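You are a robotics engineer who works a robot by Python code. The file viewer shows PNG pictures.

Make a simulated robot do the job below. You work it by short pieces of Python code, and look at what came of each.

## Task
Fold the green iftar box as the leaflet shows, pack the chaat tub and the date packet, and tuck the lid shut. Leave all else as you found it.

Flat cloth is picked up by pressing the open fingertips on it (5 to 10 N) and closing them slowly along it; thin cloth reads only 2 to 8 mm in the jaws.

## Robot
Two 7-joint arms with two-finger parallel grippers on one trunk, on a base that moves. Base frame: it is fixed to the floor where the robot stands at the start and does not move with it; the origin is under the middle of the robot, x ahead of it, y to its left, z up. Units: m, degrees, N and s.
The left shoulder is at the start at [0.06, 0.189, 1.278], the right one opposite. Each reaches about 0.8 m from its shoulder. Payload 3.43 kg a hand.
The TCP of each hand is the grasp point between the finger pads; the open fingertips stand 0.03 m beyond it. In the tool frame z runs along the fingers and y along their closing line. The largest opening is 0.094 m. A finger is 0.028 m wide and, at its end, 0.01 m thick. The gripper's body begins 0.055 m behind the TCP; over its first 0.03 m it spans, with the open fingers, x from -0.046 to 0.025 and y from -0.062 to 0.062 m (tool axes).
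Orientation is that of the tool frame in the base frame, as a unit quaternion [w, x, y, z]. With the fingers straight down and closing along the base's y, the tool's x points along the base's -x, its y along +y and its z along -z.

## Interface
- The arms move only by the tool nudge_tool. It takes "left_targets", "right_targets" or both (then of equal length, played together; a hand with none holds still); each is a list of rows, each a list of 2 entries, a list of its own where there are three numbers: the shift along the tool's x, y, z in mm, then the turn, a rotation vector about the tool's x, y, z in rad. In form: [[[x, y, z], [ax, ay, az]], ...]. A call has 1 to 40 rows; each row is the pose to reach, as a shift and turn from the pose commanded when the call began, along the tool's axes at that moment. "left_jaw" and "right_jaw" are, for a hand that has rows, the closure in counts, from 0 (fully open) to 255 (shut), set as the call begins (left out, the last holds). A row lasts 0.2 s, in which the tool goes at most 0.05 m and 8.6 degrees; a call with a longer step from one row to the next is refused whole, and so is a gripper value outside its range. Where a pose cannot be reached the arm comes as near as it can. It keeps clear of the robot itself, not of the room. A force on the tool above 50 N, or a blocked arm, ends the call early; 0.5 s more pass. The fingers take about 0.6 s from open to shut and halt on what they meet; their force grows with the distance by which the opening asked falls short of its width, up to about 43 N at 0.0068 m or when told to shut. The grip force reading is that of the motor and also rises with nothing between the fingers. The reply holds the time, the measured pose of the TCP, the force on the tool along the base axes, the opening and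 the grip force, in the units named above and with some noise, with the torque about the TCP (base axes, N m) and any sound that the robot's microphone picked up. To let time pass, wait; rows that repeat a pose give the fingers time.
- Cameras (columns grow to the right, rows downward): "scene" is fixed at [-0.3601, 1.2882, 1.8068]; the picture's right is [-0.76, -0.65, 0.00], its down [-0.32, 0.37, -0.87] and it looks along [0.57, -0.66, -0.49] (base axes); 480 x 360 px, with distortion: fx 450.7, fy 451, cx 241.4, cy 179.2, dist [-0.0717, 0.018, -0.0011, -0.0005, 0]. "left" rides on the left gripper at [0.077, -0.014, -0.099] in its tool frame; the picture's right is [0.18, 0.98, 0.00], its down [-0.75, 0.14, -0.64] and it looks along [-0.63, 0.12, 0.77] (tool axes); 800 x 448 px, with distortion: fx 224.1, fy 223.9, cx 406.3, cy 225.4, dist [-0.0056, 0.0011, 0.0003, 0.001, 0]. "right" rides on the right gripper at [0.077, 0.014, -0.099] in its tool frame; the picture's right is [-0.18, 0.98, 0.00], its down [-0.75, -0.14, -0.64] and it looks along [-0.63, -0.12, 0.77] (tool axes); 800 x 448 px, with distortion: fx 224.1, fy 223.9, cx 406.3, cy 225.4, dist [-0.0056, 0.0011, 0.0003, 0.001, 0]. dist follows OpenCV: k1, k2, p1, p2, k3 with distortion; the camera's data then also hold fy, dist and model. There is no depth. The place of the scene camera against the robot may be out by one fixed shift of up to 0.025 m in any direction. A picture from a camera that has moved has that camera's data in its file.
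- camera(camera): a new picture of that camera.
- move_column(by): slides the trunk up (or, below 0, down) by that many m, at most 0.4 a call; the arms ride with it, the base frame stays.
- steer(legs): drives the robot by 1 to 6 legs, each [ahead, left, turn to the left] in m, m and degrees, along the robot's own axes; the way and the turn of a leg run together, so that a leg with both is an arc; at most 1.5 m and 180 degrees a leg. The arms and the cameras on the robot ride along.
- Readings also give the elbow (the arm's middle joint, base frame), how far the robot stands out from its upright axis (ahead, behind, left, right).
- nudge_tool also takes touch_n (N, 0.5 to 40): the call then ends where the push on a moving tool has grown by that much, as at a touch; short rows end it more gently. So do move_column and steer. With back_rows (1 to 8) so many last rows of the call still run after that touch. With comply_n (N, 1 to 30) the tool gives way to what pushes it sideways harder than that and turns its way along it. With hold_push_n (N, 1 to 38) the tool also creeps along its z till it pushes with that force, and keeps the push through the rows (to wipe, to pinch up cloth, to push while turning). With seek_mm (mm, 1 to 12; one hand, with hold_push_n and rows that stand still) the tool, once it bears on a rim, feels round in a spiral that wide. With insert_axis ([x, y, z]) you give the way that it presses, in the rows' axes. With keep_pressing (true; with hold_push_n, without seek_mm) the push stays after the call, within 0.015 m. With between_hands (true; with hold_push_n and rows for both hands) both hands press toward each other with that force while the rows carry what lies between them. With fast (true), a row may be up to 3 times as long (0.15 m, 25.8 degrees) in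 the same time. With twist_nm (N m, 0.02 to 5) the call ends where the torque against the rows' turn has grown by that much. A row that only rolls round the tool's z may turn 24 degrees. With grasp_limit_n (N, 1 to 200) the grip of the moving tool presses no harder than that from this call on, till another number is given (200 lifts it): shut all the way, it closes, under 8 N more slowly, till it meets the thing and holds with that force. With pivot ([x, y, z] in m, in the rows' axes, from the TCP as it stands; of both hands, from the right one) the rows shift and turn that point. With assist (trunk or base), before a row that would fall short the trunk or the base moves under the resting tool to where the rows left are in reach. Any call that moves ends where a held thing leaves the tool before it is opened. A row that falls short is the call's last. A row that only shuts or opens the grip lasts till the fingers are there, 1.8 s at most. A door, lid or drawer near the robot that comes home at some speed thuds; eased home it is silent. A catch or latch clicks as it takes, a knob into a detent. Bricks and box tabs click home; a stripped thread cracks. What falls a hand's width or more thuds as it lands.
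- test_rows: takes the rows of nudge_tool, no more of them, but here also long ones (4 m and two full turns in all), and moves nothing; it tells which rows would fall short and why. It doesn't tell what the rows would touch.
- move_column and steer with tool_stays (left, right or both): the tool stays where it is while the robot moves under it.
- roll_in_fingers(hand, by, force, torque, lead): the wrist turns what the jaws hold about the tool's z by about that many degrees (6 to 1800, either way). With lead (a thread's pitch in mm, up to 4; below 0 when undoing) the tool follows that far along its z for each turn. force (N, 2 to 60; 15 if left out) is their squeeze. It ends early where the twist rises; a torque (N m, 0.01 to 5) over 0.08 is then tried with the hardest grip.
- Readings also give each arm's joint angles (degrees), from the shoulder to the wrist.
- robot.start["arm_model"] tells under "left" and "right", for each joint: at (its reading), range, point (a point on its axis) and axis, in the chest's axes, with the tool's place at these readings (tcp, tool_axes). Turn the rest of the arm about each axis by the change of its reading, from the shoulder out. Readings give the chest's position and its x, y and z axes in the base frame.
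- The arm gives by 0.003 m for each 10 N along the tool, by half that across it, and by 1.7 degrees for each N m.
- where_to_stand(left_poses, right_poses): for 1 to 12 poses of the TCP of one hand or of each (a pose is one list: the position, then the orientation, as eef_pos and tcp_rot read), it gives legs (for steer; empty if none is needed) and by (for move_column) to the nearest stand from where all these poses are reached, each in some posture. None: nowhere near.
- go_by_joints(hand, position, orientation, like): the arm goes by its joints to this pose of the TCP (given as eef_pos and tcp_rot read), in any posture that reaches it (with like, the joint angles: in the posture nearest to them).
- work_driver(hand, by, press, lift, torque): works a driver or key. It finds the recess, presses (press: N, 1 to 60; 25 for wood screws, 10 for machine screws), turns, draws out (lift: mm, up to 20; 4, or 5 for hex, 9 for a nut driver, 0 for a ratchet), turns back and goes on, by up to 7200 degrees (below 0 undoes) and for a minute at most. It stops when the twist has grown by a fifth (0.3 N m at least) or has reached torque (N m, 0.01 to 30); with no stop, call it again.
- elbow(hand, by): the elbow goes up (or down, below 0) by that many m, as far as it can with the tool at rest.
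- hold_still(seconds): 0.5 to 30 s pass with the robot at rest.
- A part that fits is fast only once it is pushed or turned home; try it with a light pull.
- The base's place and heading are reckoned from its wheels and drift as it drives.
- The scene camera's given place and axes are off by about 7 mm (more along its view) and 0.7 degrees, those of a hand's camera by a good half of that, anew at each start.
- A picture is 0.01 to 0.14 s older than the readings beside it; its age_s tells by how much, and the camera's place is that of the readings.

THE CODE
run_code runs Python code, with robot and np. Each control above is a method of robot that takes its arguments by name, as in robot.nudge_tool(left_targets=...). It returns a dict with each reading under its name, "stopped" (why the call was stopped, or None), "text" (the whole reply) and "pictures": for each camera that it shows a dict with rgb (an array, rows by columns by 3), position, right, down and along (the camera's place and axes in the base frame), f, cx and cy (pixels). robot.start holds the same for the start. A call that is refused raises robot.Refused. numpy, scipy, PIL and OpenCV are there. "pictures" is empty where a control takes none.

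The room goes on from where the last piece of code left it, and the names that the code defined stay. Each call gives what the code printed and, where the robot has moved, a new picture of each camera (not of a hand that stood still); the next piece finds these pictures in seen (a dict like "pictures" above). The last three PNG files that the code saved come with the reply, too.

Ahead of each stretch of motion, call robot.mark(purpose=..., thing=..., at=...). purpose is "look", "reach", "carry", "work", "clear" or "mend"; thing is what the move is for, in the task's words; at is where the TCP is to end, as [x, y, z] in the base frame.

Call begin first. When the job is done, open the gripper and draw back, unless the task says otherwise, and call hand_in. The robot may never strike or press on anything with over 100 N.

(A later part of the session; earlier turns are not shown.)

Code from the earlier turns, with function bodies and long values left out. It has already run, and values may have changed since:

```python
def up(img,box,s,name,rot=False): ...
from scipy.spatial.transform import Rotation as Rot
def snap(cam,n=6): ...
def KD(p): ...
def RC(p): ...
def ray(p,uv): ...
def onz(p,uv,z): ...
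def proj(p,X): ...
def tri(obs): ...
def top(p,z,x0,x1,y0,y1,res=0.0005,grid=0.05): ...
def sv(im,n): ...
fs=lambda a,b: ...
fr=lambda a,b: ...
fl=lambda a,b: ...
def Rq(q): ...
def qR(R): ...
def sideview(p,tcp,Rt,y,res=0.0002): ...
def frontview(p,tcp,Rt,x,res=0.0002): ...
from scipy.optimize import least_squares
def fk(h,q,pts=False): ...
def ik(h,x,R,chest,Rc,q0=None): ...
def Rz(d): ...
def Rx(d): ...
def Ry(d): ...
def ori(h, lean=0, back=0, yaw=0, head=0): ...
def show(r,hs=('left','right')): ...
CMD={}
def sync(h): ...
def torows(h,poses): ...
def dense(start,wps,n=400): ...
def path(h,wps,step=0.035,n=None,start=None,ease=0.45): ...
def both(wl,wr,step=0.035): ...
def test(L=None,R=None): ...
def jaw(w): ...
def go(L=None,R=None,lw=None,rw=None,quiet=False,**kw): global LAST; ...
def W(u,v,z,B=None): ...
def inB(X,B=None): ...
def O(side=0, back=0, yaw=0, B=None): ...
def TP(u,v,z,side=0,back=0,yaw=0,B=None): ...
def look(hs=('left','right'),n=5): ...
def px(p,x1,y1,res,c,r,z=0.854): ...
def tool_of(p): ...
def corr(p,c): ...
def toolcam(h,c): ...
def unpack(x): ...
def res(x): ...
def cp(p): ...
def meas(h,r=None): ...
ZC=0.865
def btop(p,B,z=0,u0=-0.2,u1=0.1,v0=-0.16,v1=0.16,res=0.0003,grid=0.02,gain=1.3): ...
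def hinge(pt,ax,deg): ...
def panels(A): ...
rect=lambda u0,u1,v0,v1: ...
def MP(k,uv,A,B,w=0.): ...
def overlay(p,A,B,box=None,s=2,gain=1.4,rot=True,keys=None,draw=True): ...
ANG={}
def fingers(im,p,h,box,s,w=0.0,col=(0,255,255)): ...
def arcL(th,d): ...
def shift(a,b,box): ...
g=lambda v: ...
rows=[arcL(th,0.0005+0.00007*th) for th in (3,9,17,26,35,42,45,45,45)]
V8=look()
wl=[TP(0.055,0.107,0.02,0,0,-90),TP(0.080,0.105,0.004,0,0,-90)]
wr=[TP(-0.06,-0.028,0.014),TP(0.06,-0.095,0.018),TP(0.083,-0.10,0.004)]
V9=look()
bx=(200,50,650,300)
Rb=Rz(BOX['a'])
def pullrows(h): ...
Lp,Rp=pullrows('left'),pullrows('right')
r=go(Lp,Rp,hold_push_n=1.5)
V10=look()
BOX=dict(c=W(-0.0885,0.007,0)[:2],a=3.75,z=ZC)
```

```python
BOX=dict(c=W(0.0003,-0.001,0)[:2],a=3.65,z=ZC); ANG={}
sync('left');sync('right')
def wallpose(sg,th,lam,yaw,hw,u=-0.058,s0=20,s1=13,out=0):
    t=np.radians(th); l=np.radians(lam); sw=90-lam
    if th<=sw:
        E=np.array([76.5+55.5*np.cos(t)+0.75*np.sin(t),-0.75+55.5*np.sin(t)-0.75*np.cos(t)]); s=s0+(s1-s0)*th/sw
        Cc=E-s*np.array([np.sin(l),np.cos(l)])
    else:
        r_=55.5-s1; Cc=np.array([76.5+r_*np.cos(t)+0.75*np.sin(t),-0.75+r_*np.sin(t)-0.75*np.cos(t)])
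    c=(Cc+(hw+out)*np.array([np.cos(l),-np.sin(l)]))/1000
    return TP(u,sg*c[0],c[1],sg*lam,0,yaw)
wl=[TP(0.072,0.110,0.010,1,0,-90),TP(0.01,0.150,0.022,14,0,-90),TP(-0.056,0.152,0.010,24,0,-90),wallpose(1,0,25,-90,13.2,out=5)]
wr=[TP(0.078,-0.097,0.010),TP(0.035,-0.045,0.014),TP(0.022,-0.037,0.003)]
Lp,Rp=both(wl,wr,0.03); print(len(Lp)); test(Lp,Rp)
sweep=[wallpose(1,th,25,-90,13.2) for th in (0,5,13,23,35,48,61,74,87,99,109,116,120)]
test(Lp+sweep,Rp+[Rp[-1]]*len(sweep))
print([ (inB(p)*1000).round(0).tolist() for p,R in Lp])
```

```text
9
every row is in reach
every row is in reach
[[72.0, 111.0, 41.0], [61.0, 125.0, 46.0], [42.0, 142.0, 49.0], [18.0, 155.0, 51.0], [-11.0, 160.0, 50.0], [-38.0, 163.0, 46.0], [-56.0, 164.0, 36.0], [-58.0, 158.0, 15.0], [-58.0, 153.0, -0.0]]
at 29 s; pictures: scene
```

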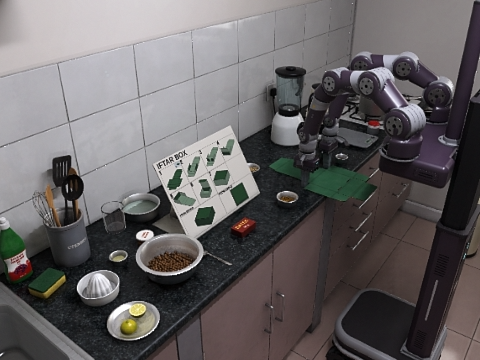

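```python
wp=lambda th,**k: wallpose(1,th,25,-90,13.2,u=-0.060,s0=17,s1=12,**k)
wl=[TP(0.074,0.110,0.010,1,0,-90),TP(0.01,0.150,0.022,14,0,-90),TP(-0.058,0.152,0.010,24,0,-90),wp(0,out=4)]
Lp,Rp=both(wl,wr,0.027)
robot.mark(purpose='reach',thing='green iftar box, left wall',at=wl[-1][0].tolist())
r=go(Lp,Rp)
sync('right'); r=go(R=[CMD['right']]*3,hold_push_n=6,keep_pressing=True)
V11=look()
print(inB(meas('left')[0]),inB(wl[-1][0]),inB(meas('right')[0]))
bx=(300,0,800,300); sv(fingers(overlay(V11['right'],ANG,BOX,bx,2.5,1.5),V11['right'],'left',bx,2.5),'a.png')
bx=(150,50,700,330); sv(overlay(V11['left'],ANG,BOX,bx,2.5,1.5),'b.png')
```

```text
t 32.3 stopped: None
left [0.363, -0.0863, 0.8653] F [0.5, -1.1, 0.2] T [-0.01, 0.04, 0.01] w 0.0 g 33.7 q [6.9, 26.8, 90.6, 55.3, 69.1, 26.8, -164.1]
right [0.4555, -0.2716, 0.8967] F [0.0, 0.7, 0.0] T [0.04, 0.01, 0.04] w 0.0002 g 33.3 q [-21.0, 52.8, 28.9, 88.4, 0.0, 9.9, 20.9]
  err mm [ 1.9 -0.8 -1.4] deg [-0.2 -0.   0.3]
  err mm [-1.   0.7  0.3] deg [-0.1  0.1 -0. ]
  >> left joints allow a turn about the tool's z of: [10.0, -360.0]
  >> right joints allow a turn about the tool's z of: [150.0, -190.0]
t 33.2 stopped: None
right [0.4551, -0.2715, 0.8937] F [-2.1, -0.5, 8.6] T [-0.07, 0.05, 0.05] w 0.0002 g 33.8 q [-20.9, 53.5, 28.9, 87.9, -0.1, 9.7, 20.8]
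  err mm [-1.9 -0.2 -2.7] deg [-0.  -0.1 -0. ]
  >> right joints allow a turn about the tool's z of: [150.0, -190.0]
[-0.05866637  0.15219119  0.00184867] [-0.06        0.15308253  0.00301297] [ 0.01912362 -0.03636942  0.03057943]
at 33 s; pictures: scene, right, left, a.png, b.png
```

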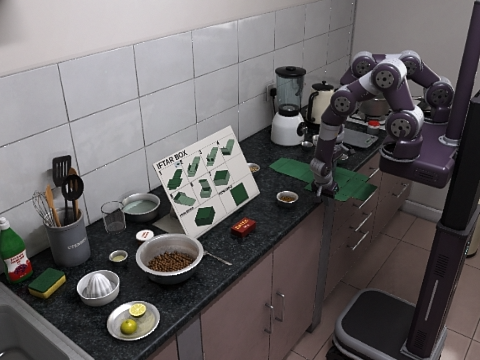

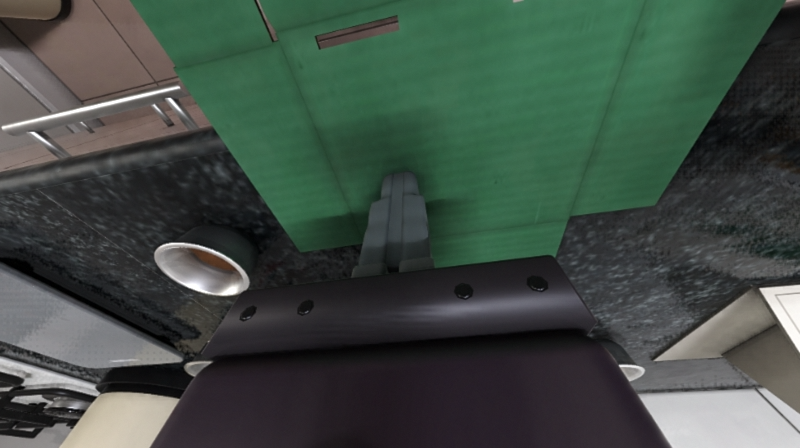

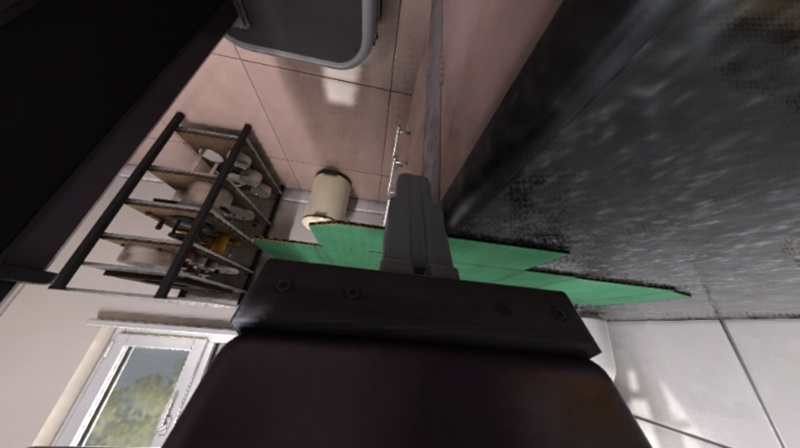

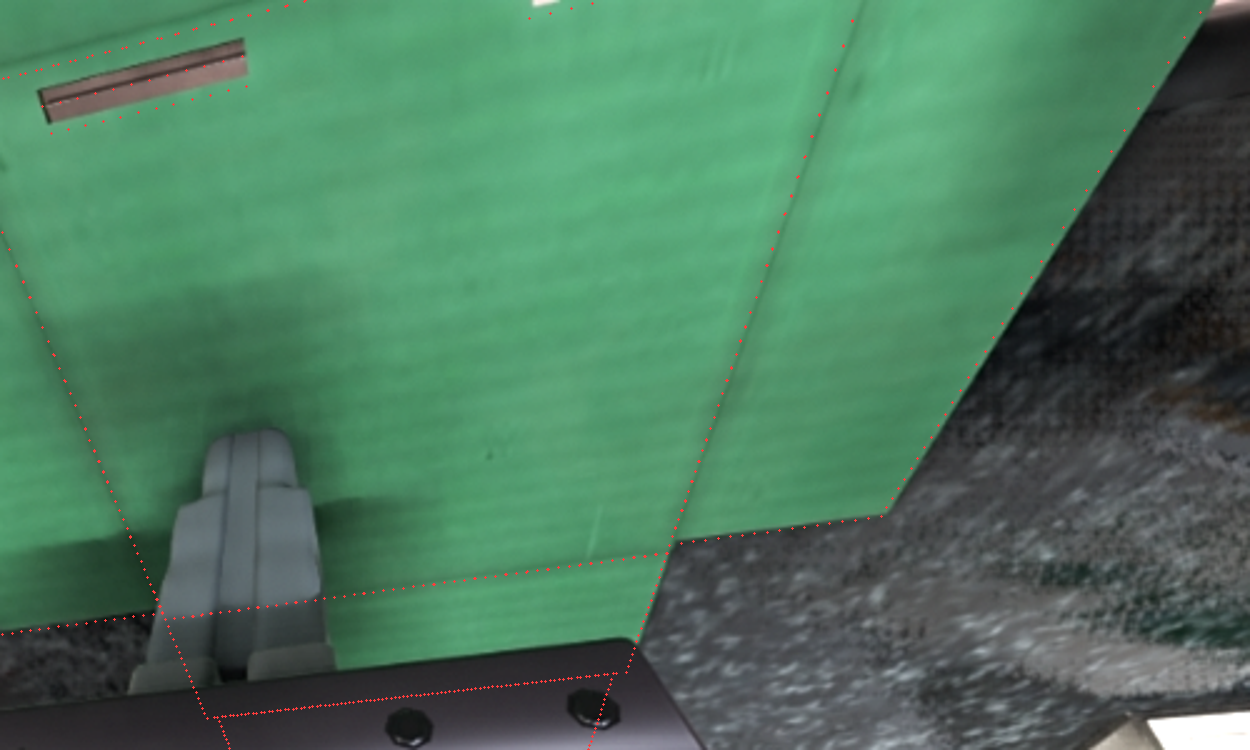

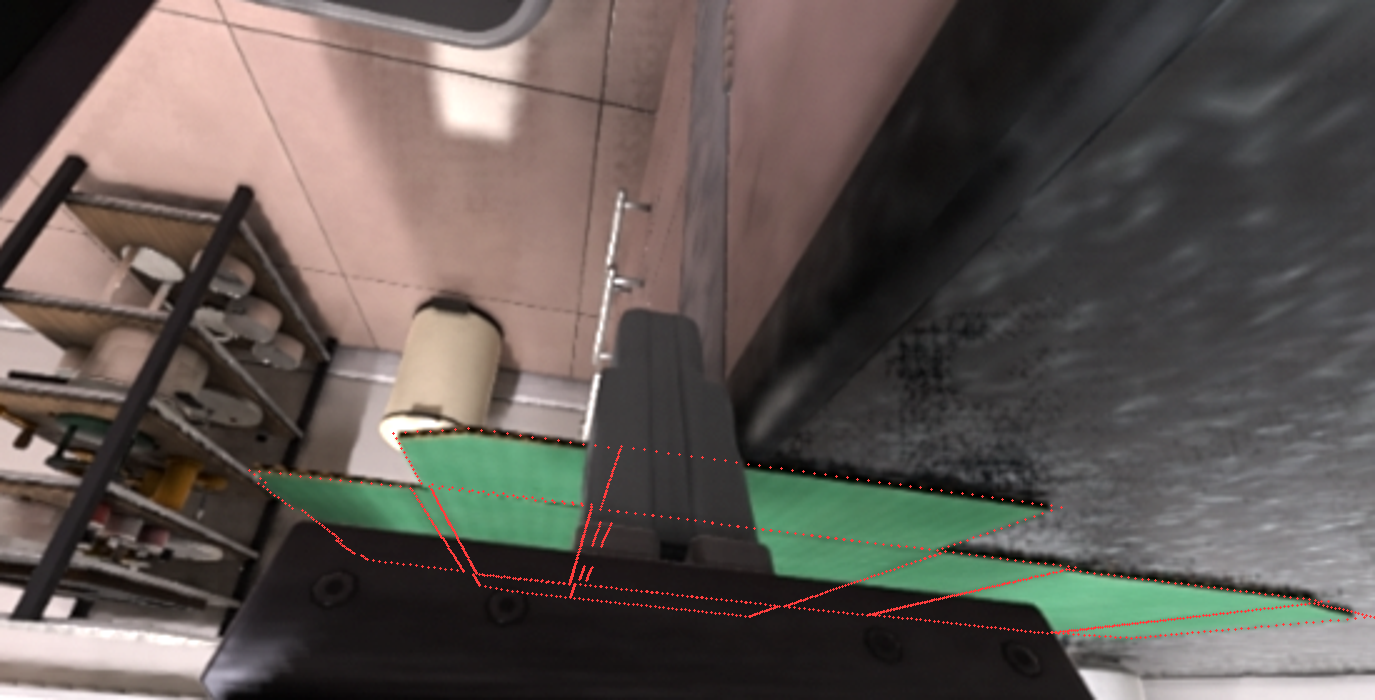

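```python
sync('left')
sweep=[wp(th) for th in (1,6,14,24,36,49,62,75,88,100,110,117,120,120,120)]
robot.mark(purpose='work',thing='green iftar box, left wall',at=sweep[-1][0].tolist())
r=go(sweep)
print([x for x in r['text'].split('\n') if 'mean' in x])
V12=look()
ANG['L']=120
bx=(200,0,800,300); sv(overlay(V12['right'],ANG,BOX,bx,2.3,1.5),'a.png')
bx=(150,50,700,330); sv(overlay(V12['left'],ANG,BOX,bx,2.5,1.5),'b.png')
```

```text
t 36.3 stopped: None
left [0.3681, -0.1577, 0.9249] F [-0.5, 3.6, 1.0] T [0.02, -0.07, 0.01] w 0.0 g 33.5 q [-8.7, 12.0, 89.7, 67.3, 74.7, 25.3, -153.7]
  err mm [0.1 2.5 3. ] deg [ 0.3  0.1 -0.2]
  >> left joints allow a turn about the tool's z of: [20.0, -360.0]
['left_mean force: [-0.12, 3.38, 1.5]', 'right_mean force: [-0.26, -1.25, 6.06]']
at 36 s; pictures: scene, left, a.png, b.png
```

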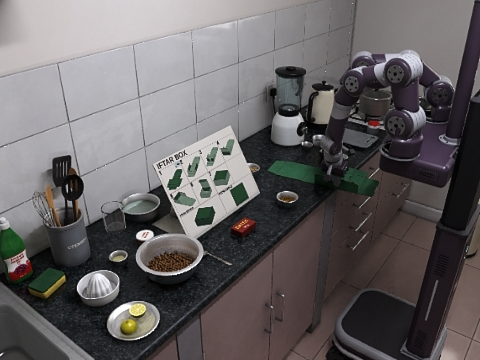

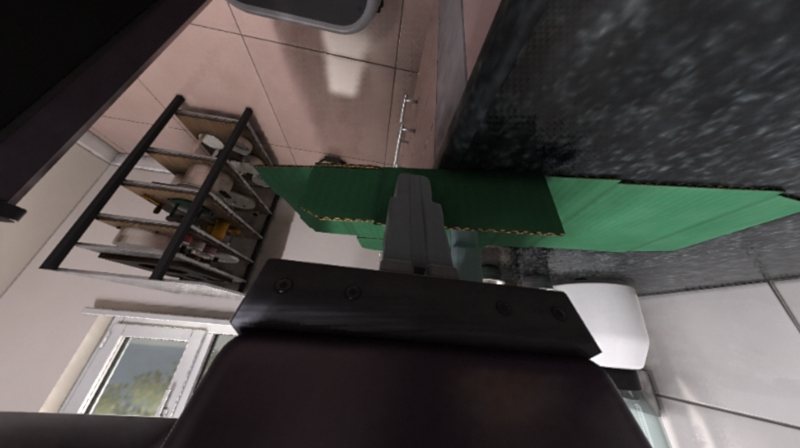

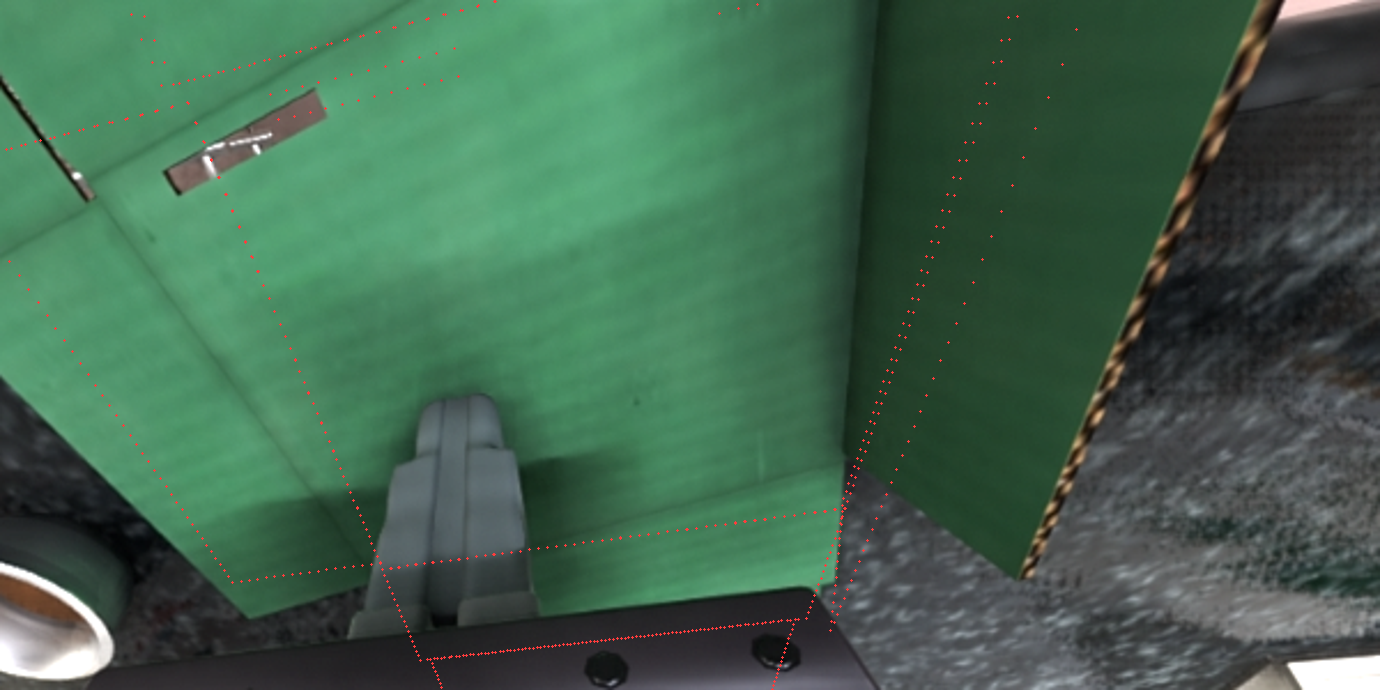

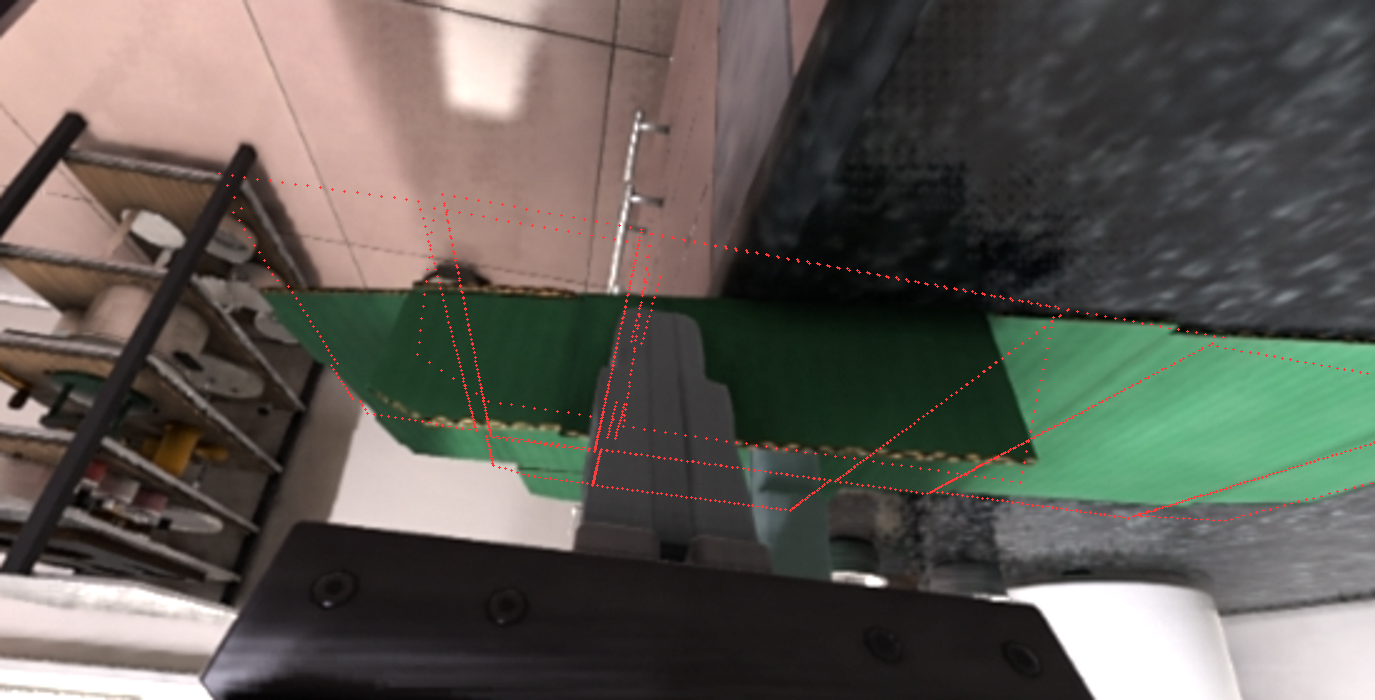

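```python
def U(box,s,x,y): return ((x+0.5)/s-0.5+box[0],(y+0.5)/s-0.5+box[1])
def fit(obs,free,A,B,lines=(),verbose=True):
    # obs: (pic,panel,(u,v[,w]),pixel); lines: (pic,panel,(u,v),(u,v),pixel)
    def un(x):
        A2=dict(A);B2=dict(B); B2['c']=np.array(B['c'],float)
        for k,val in zip(free,x):
            if k=='x':B2['c'][0]=val/1000
            elif k=='y':B2['c'][1]=val/1000
            elif k=='z':B2['z']=val/1000
            elif k in('a','p','r'):B2[k]=val
            else:A2[k]=val
        return A2,B2
    x0=[B['c'][0]*1000 if k=='x' else B['c'][1]*1000 if k=='y' else B['z']*1000 if k=='z' else B.get(k,0) if k in('a','p','r') else A.get(k,0) for k in free]
    cs={id(o[0]):cp(o[0]) for o in list(obs)+list(lines)}
    def f(x):
        A2,B2=un(x); o=[]
        for p,k,m,uv in obs: o+=list(proj(cs[id(p)],MP(k,m[:2],A2,B2,m[2] if len(m)>2 else 0.))[0]-uv)
        for p,k,m1,m2,uv in lines:
            q=cs[id(p)]; a,b=MP(k,[m1[:2],m2[:2]],A2,B2,m1[2] if len(m1)>2 else 0.)-q['position']; n=np.cross(a,b); o.append(ray(q,uv)[0]@n/np.linalg.norm(n)*q['f'])
        return np.array(o)
    s=least_squares(f,np.array(x0,float),loss='soft_l1'); A2,B2=un(s.x)
    if verbose: print({k:round(float(v),1) for k,v in zip(free,s.x)},'res',s.fun.round(1))
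    return A2,B2
b1=(200,0);b2=(150,50);pR=V12['right'];pL=V12['left']
obs=[(pR,'base',(-61.2,-60.2),U(b1,2.3,164,172)),(pR,'base',(-57.3,-60.2),U(b1,2.3,179,194)),(pR,'base',(-57.3,-23.8),U(b1,2.3,327,113)),(pR,'base',(-61.2,-23.8),U(b1,2.3,314,89)),
(pR,'R',(64.3,-132),U(b1,2.3,250,617)),(pR,'L',(64.3,76.5),U(b1,2.3,845,457)),(pR,'L',(64.3,132),U(b1,2.3,1021,579)),(pL,'L',(64.3,132,-1.5),U(b2,2.5,1037,458))]
ANG,BOX=fit(obs,['x','y','a','L'],dict(L=95),BOX,lines=[(pR,'L',(64,132),(-63,132),U(b1,2.3,1255,0))])
bx=(200,0,800,300); sv(overlay(V12['right'],ANG,BOX,bx,2.3,1.5),'a.png')
bx=(150,50,700,330); sv(overlay(V12['left'],ANG,BOX,bx,2.5,1.5),'b.png')
print(inB(meas('left')[0]),inB(meas('right')[0]))
```

```text
{'x': 429.4, 'y': -253.3, 'a': 14.6, 'L': 83.6} res [ 0.5  0.1 -0.3 -0.6 -0.6  0.2  0.4  0.2  0.9 -0.3 -1.  -4.1 -0.2  0.3
 -0.   0.1 -0.8]
[-0.03510785  0.10746199  0.06188895] [ 0.02000882 -0.02462011  0.03055671]
at 36 s; pictures: a.png, b.png
```

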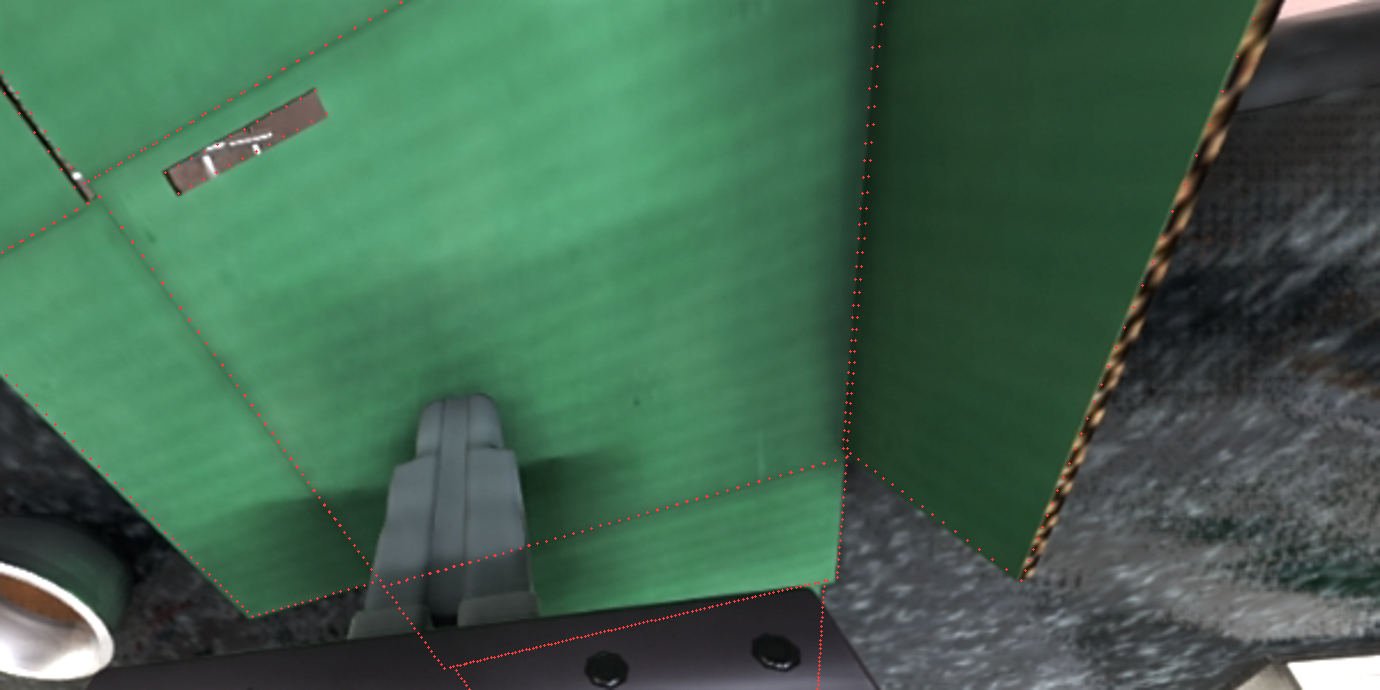

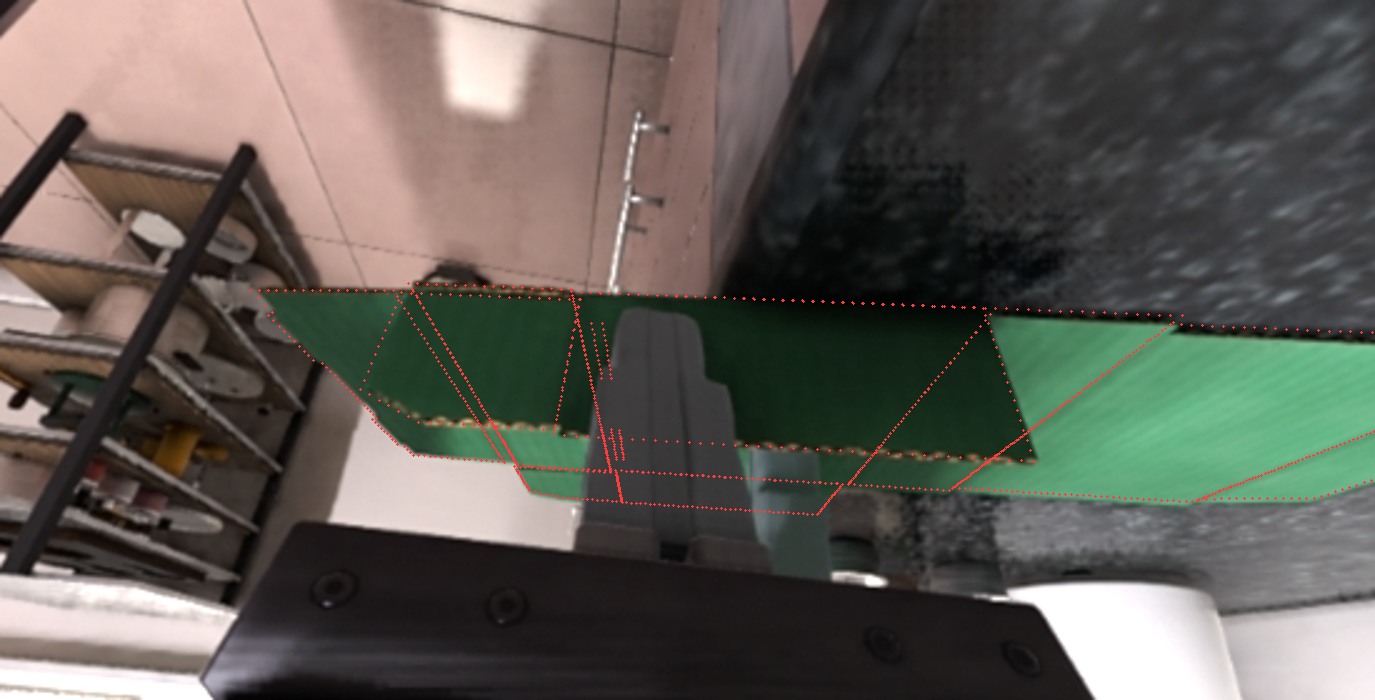

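```python
sync('right'); sync('left')
robot.mark(purpose='work',thing='green iftar box, left wall',at=wallpose(1,120,25,-90,13.2,u=-0.033,s1=12)[0].tolist())
wp=lambda th,**k: wallpose(1,th,25,-90,13.2,u=-0.034,s0=17,s1=12,**k)
sweep=path('left',[wp(th) for th in (95,105,115,122)],n=6)+[wp(122)]*2
test(sweep)
r=go(R=[CMD['right']]*2,hold_push_n=20,keep_pressing=True)
r=go(sweep)
print([x for x in r['text'].split('\n') if 'mean' in x])
V13=look()
ANG['L']=119
bx=(200,0,800,300); sv(overlay(V13['right'],ANG,BOX,bx,2.3,1.5),'a.png')
bx=(150,50,700,330); sv(overlay(V13['left'],ANG,BOX,bx,2.5,1.5),'b.png')
```

```text
every row is in reach
t 36.9 stopped: None
right [0.4555, -0.2718, 0.8935] F [-2.2, -2.7, 20.3] T [-0.04, 0.08, 0.08] w 0.0002 g 33.0 q [-20.8, 54.4, 28.8, 87.0, -0.3, 9.8, 20.9]
  err mm [-0.  -0.1 -0.2] deg [ 0.  -0.1  0. ]
  >> right joints allow a turn about the tool's z of: [150.0, -190.0]
t 38.8 stopped: None
left [0.3747, -0.187, 0.9198] F [-1.6, 1.7, 0.8] T [-0.01, -0.02, -0.05] w 0.0 g 33.1 q [-15.3, 9.3, 96.1, 62.1, 88.7, 22.3, -149.9]
  err mm [-2.4 -1.8 -2.1] deg [-0.2 -0.2 -0. ]
  >> left joints allow a turn about the tool's z of: [20.0, -360.0]
['left_mean force: [-0.58, 1.97, 0.37]', 'right_mean force: [-2.61, -2.39, 18.93]']
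at 39 s; pictures: scene, left, a.png, b.png
```

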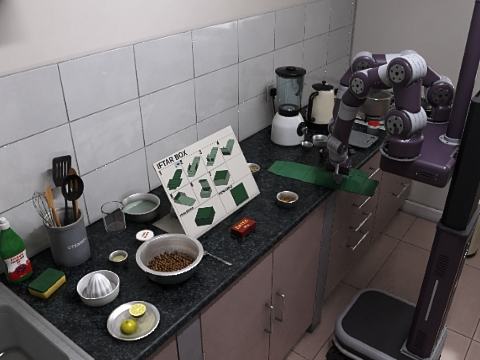

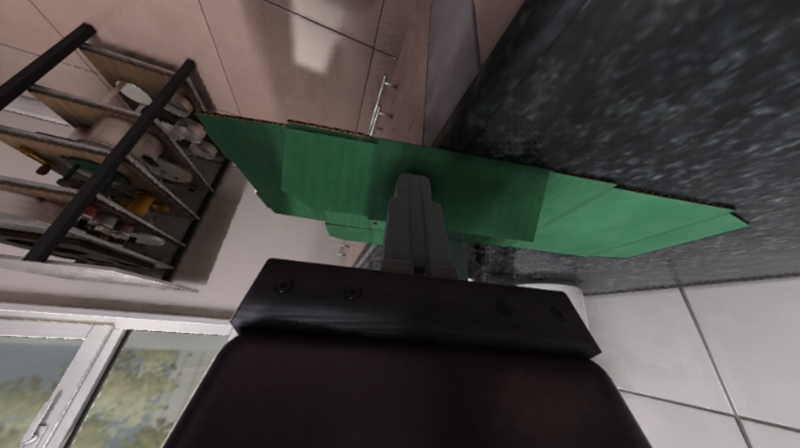

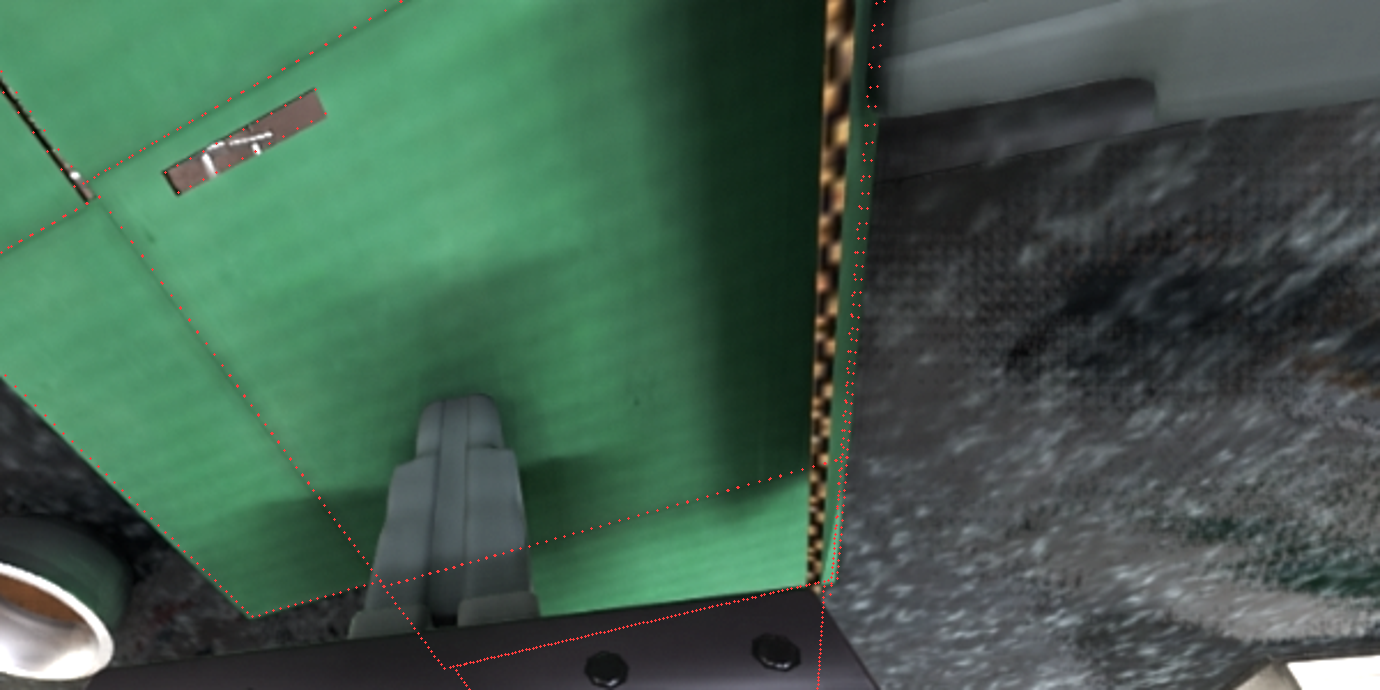

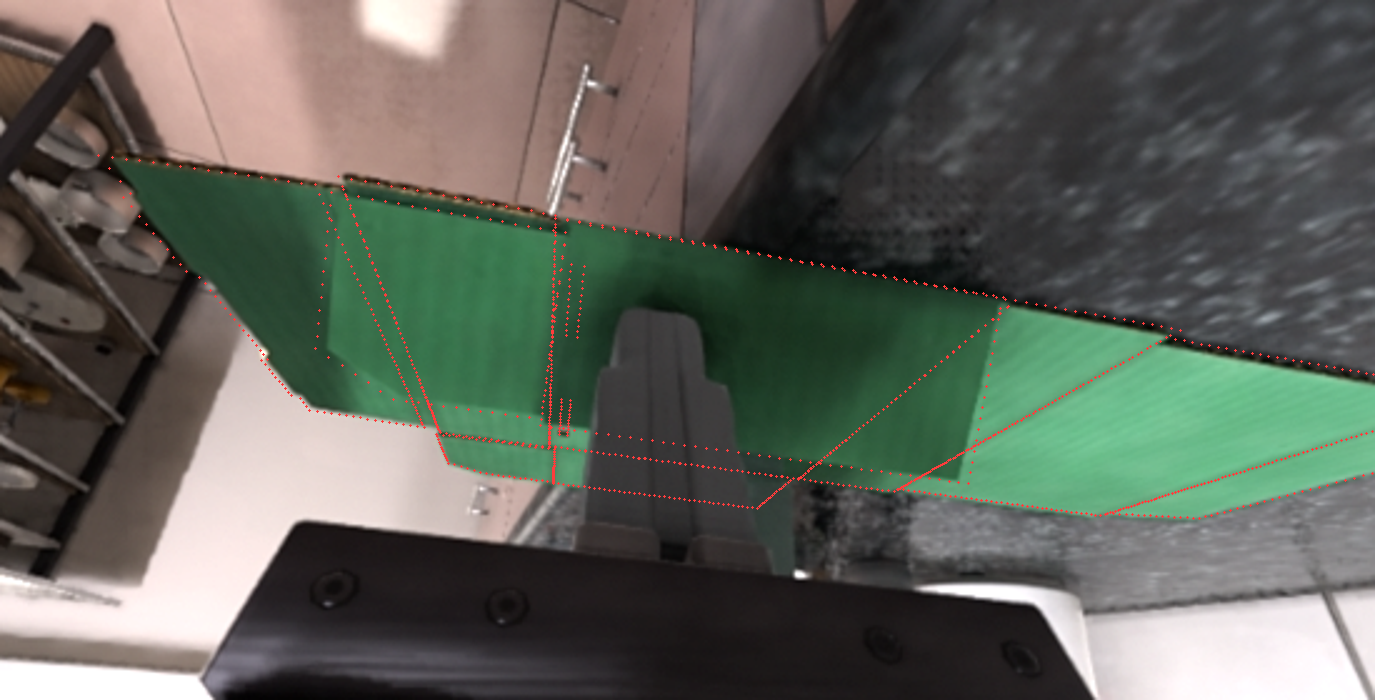

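```python
ANG,_=fit([],['L'],ANG,BOX,lines=[(V13['right'],'L',(64,132),(-63,132),U((200,0),2.3,826,10)),(V13['right'],'L',(64,132),(-63,132),U((200,0),2.3,808,570))])
sync('left')
pts=path('left',[wp(105),wp(88,out=1),TP(-0.034,0.108,0.045,22,0,-90)],n=6)
robot.mark(purpose='clear',thing='green iftar box, left wall',at=pts[-1][0].tolist())
r=go(pts)
V14=look()
ANG['L']=90
bx=(200,0,800,300); sv(overlay(V14['right'],ANG,BOX,bx,2.3,1.5),'a.png')
```

```text
{'L': 123.6} res [ 0. -0.]
t 41.2 stopped: None
left [0.367, -0.1447, 0.9397] F [-0.7, 0.6, 1.2] T [0.03, -0.04, 0.0] w 0.0 g 33.2 q [-8.6, 5.9, 90.8, 72.7, 81.9, 20.7, -150.1]
  err mm [ 0.9 -1.3  2. ] deg [0.1 0.2 0. ]
  >> left joints allow a turn about the tool's z of: [30.0, -360.0]
at 41 s; pictures: scene, left, a.png
```

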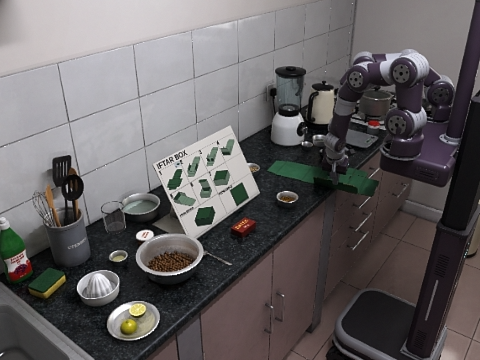

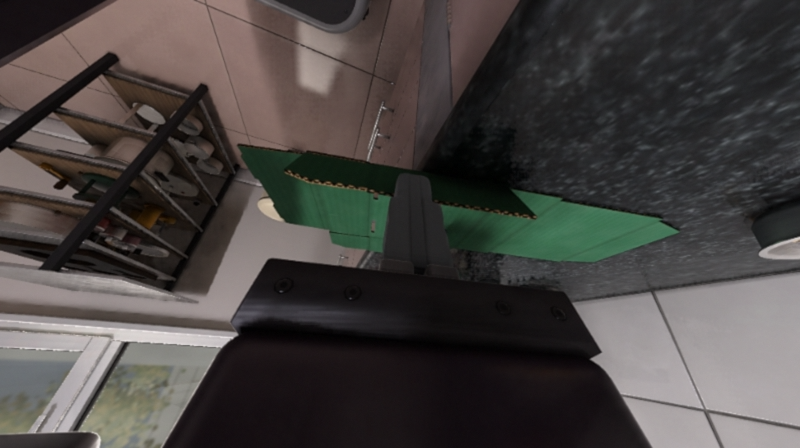

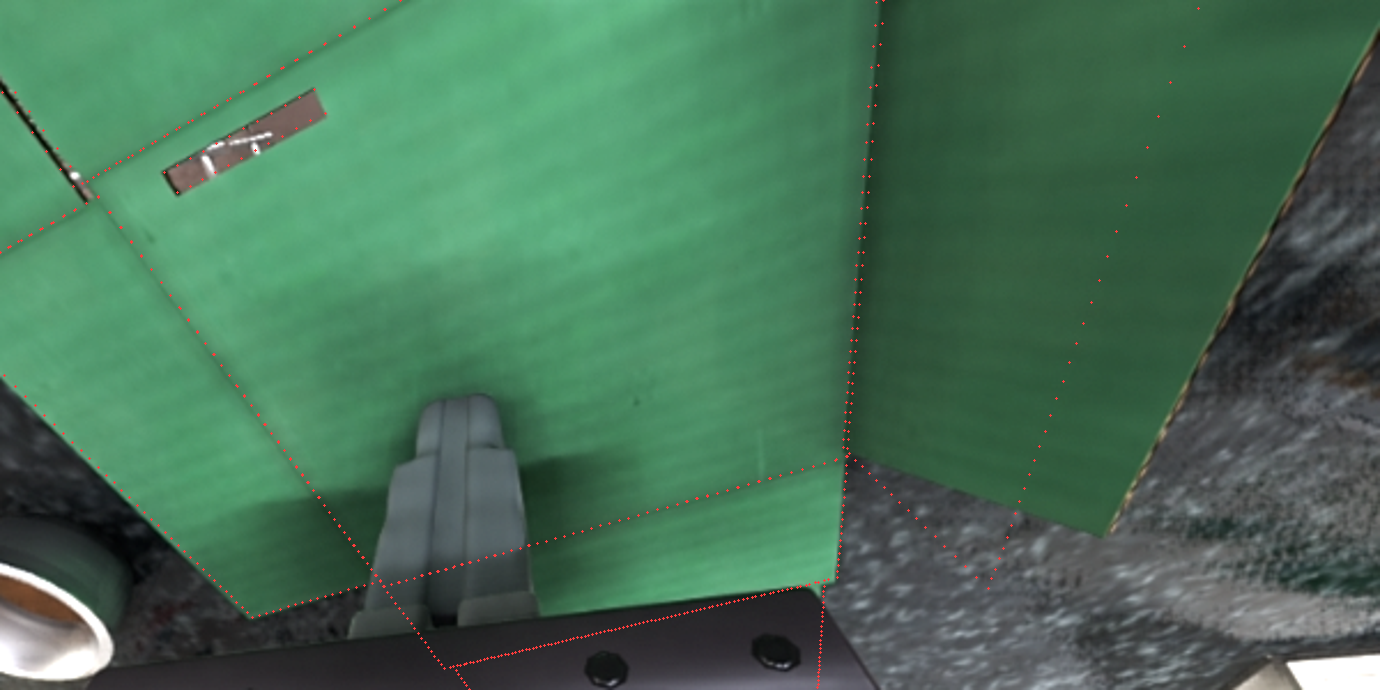

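```python
ANG,_=fit([(V14['right'],'L',(64.3,132),U((200,0),2.3,1106,537))],['L'],ANG,BOX,lines=[(V14['right'],'L',(64,132),(-63,132),U((200,0),2.3,1376,28))])
t,R=meas('left'); print(inB(t+R@[-0.0132,0,0.03]), inB(MP('L',(-34,132),ANG,BOX,-1.5)[0]))
r=robot.hold_still(seconds=1.0); LAST=r; print([x for x in r['text'].split('\n') if 'mean' in x or 'force' in x or 'clock' in x])
V15=look()
print(shift(V14['right'],V15['right'],(660,200,720,250)))
bx=(200,120,700,280); sv(overlay(V15['left'],ANG,BOX,bx,2.8,1.8),'b.png')
```

```text
{'L': 63.5} res [ 0.3  0.7 -0.5]
[-0.03349969  0.09432658  0.05191846] [-0.034       0.10189467  0.04860507]
['clock: 42.2', 'left_force: [-0.1, -0.2, -0.2]', 'left_mean force: [-0.02, 0.2, -0.14]', 'left_grip_force: 33.3', 'right_force: [-2.1, -2.1, 18.7]', 'right_mean force: [-2.18, -1.62, 19.16]', 'right_grip_force: 33.1']
(array([-0.01, -0.02], dtype=float32), 0.998)
at 42 s; pictures: scene, b.png
```

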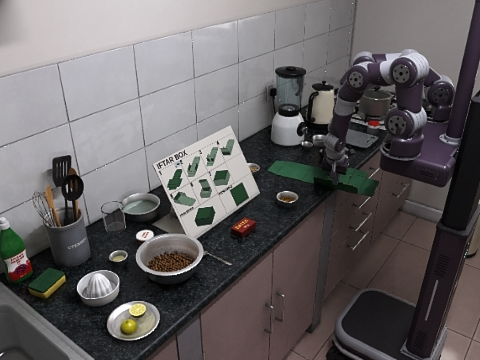

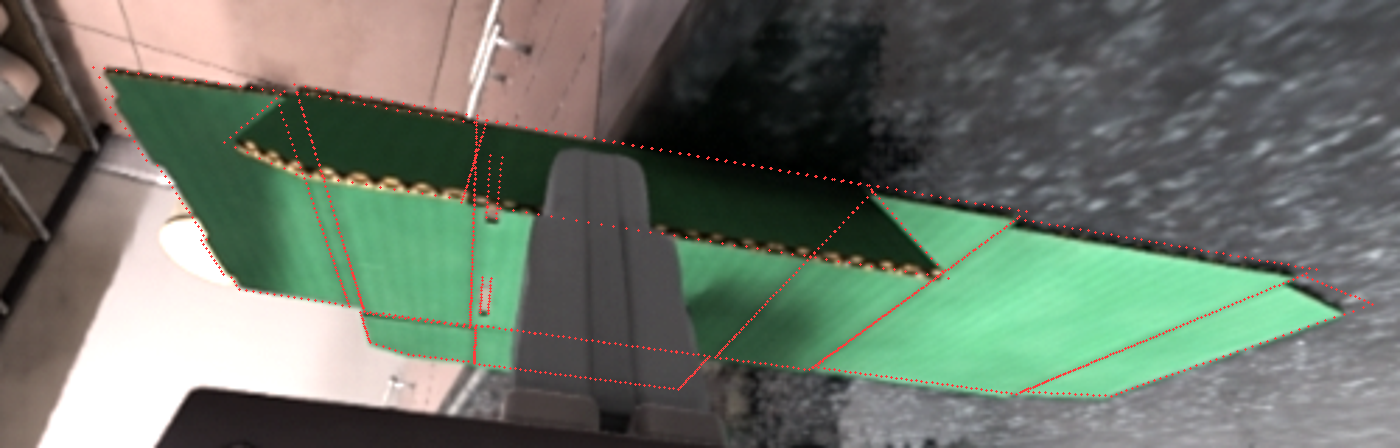

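```python
sync('left')
def cornerpose(sg,th,r_,lam,yaw,hw,u,out=0,back=0):
    t=np.radians(th); l=np.radians(lam)
    Cc=np.array([76.5+r_*np.cos(t)+0.75*np.sin(t),-0.75+r_*np.sin(t)-0.75*np.cos(t)])
    c=(Cc+(hw+out)*np.array([np.cos(l),-np.sin(l)]))/1000
    return TP(u,sg*c[0],c[1],sg*lam,back,yaw)
for thm,u,bk in [(150,-0.034,0),(155,-0.045,0),(155,-0.045,10)]:
    pts=[TP(-0.036,0.122,0.046,24,0,-90)]+[cornerpose(1,th,46,25,-90,13.2,u,out=o,back=bk*min(1,th/120)) for th,o in [(58,4),(75,0),(95,0),(115,0),(135,0),(145,0),(thm,0)]]
    test(pts)
print(inB(meas('right')[0]))
```

```text
every row is in reach
every row is in reach
left hand would fall short: row 2, 3, 4, 5, 6, 7, 8 (row 2: joint 3, 7 at its end (1 is at the shoulder); short by 0.007 m and 2.0 degrees; another posture of the arm reaches the last pose; with assist the robot looks for a place from which the rows are in reach)
[ 0.02010159 -0.02466885  0.0303297 ]
at 42 s; pictures: scene
```

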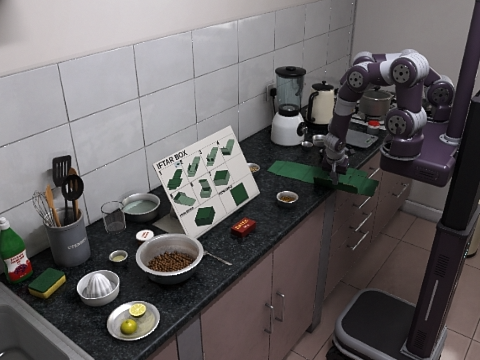

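```python
sync('left');sync('right')
u=-0.04
wl=[TP(-0.036,0.121,0.047,24,0,-90)]+[cornerpose(1,th,46,25,-90,13.2,u,out=o) for th,o in [(56,4),(72,0),(90,0),(110,0),(130,0),(142,0),(150,0)]]
Lp=path('left',wl,n=14)
t,R=CMD['right']; piv=t+R@[0,-0.008,0.03]
def rollR(a):
    Rr=Rot.from_rotvec(-R[:,0]*np.radians(a)).as_matrix(); return piv+Rr@(t-piv),Rr@R
Rp=[rollR(a) for a in (2,5,9,12,14,15)]; Rp+=[Rp[-1]]*(len(Lp)-len(Rp))
print(inB(Rp[-1][0]-Rp[-1][1][:,2]*0.1))
Lp+=[Lp[-1]]*3; Rp+=[Rp[-1]]*3
test(Lp,Rp)
robot.mark(purpose='work',thing='green iftar box, left wall',at=Lp[-1][0].tolist())
r=go(Lp,Rp)
mf=lambda r:print([x for x in r['text'].split('\n') if 'mean' in x])
mf(r)
r=robot.hold_still(seconds=1.5); LAST=r; mf(r)
V16=look()
ANG['L']=150
bx=(200,0,800,300); sv(overlay(V16['right'],ANG,BOX,bx,2.3,1.5),'a.png')
bx=(150,50,700,330); sv(overlay(V16['left'],ANG,BOX,bx,2.5,1.5),'b.png')
```

```text
[ 0.01362967 -0.05785263  0.12800878]
every row is in reach
t 45.7 stopped: None
left [0.3746, -0.1994, 0.9092] F [-0.4, 4.9, 7.5] T [-0.05, 0.05, 0.01] w 0.0 g 33.5 q [-18.5, 16.4, 89.8, 64.7, 100.2, 21.9, -158.9]
right [0.4567, -0.279, 0.8924] F [0.5, 1.5, 15.4] T [0.0, 0.03, 0.03] w 0.0002 g 33.2 q [-11.6, 42.2, 54.0, 71.2, 58.7, 17.4, -45.8]
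  err mm [0.3 2.  0.2] deg [-0.3 -0.3  0. ]
  err mm [ 2.3  1.5 -2.1] deg [ 0.2 -0.3  0.3]
  >> left joints allow a turn about the tool's z of: [20.0, -360.0]
  >> right joints allow a turn about the tool's z of: [250.0, -150.0]
['left_mean force: [-1.19, 6.35, 8.87]', 'right_mean force: [-0.28, 0.74, 16.17]']
['left_mean force: [-0.54, 3.29, 6.3]', 'right_mean force: [-0.46, 1.48, 15.98]']
at 47 s; pictures: scene, right, left, a.png, b.png
```

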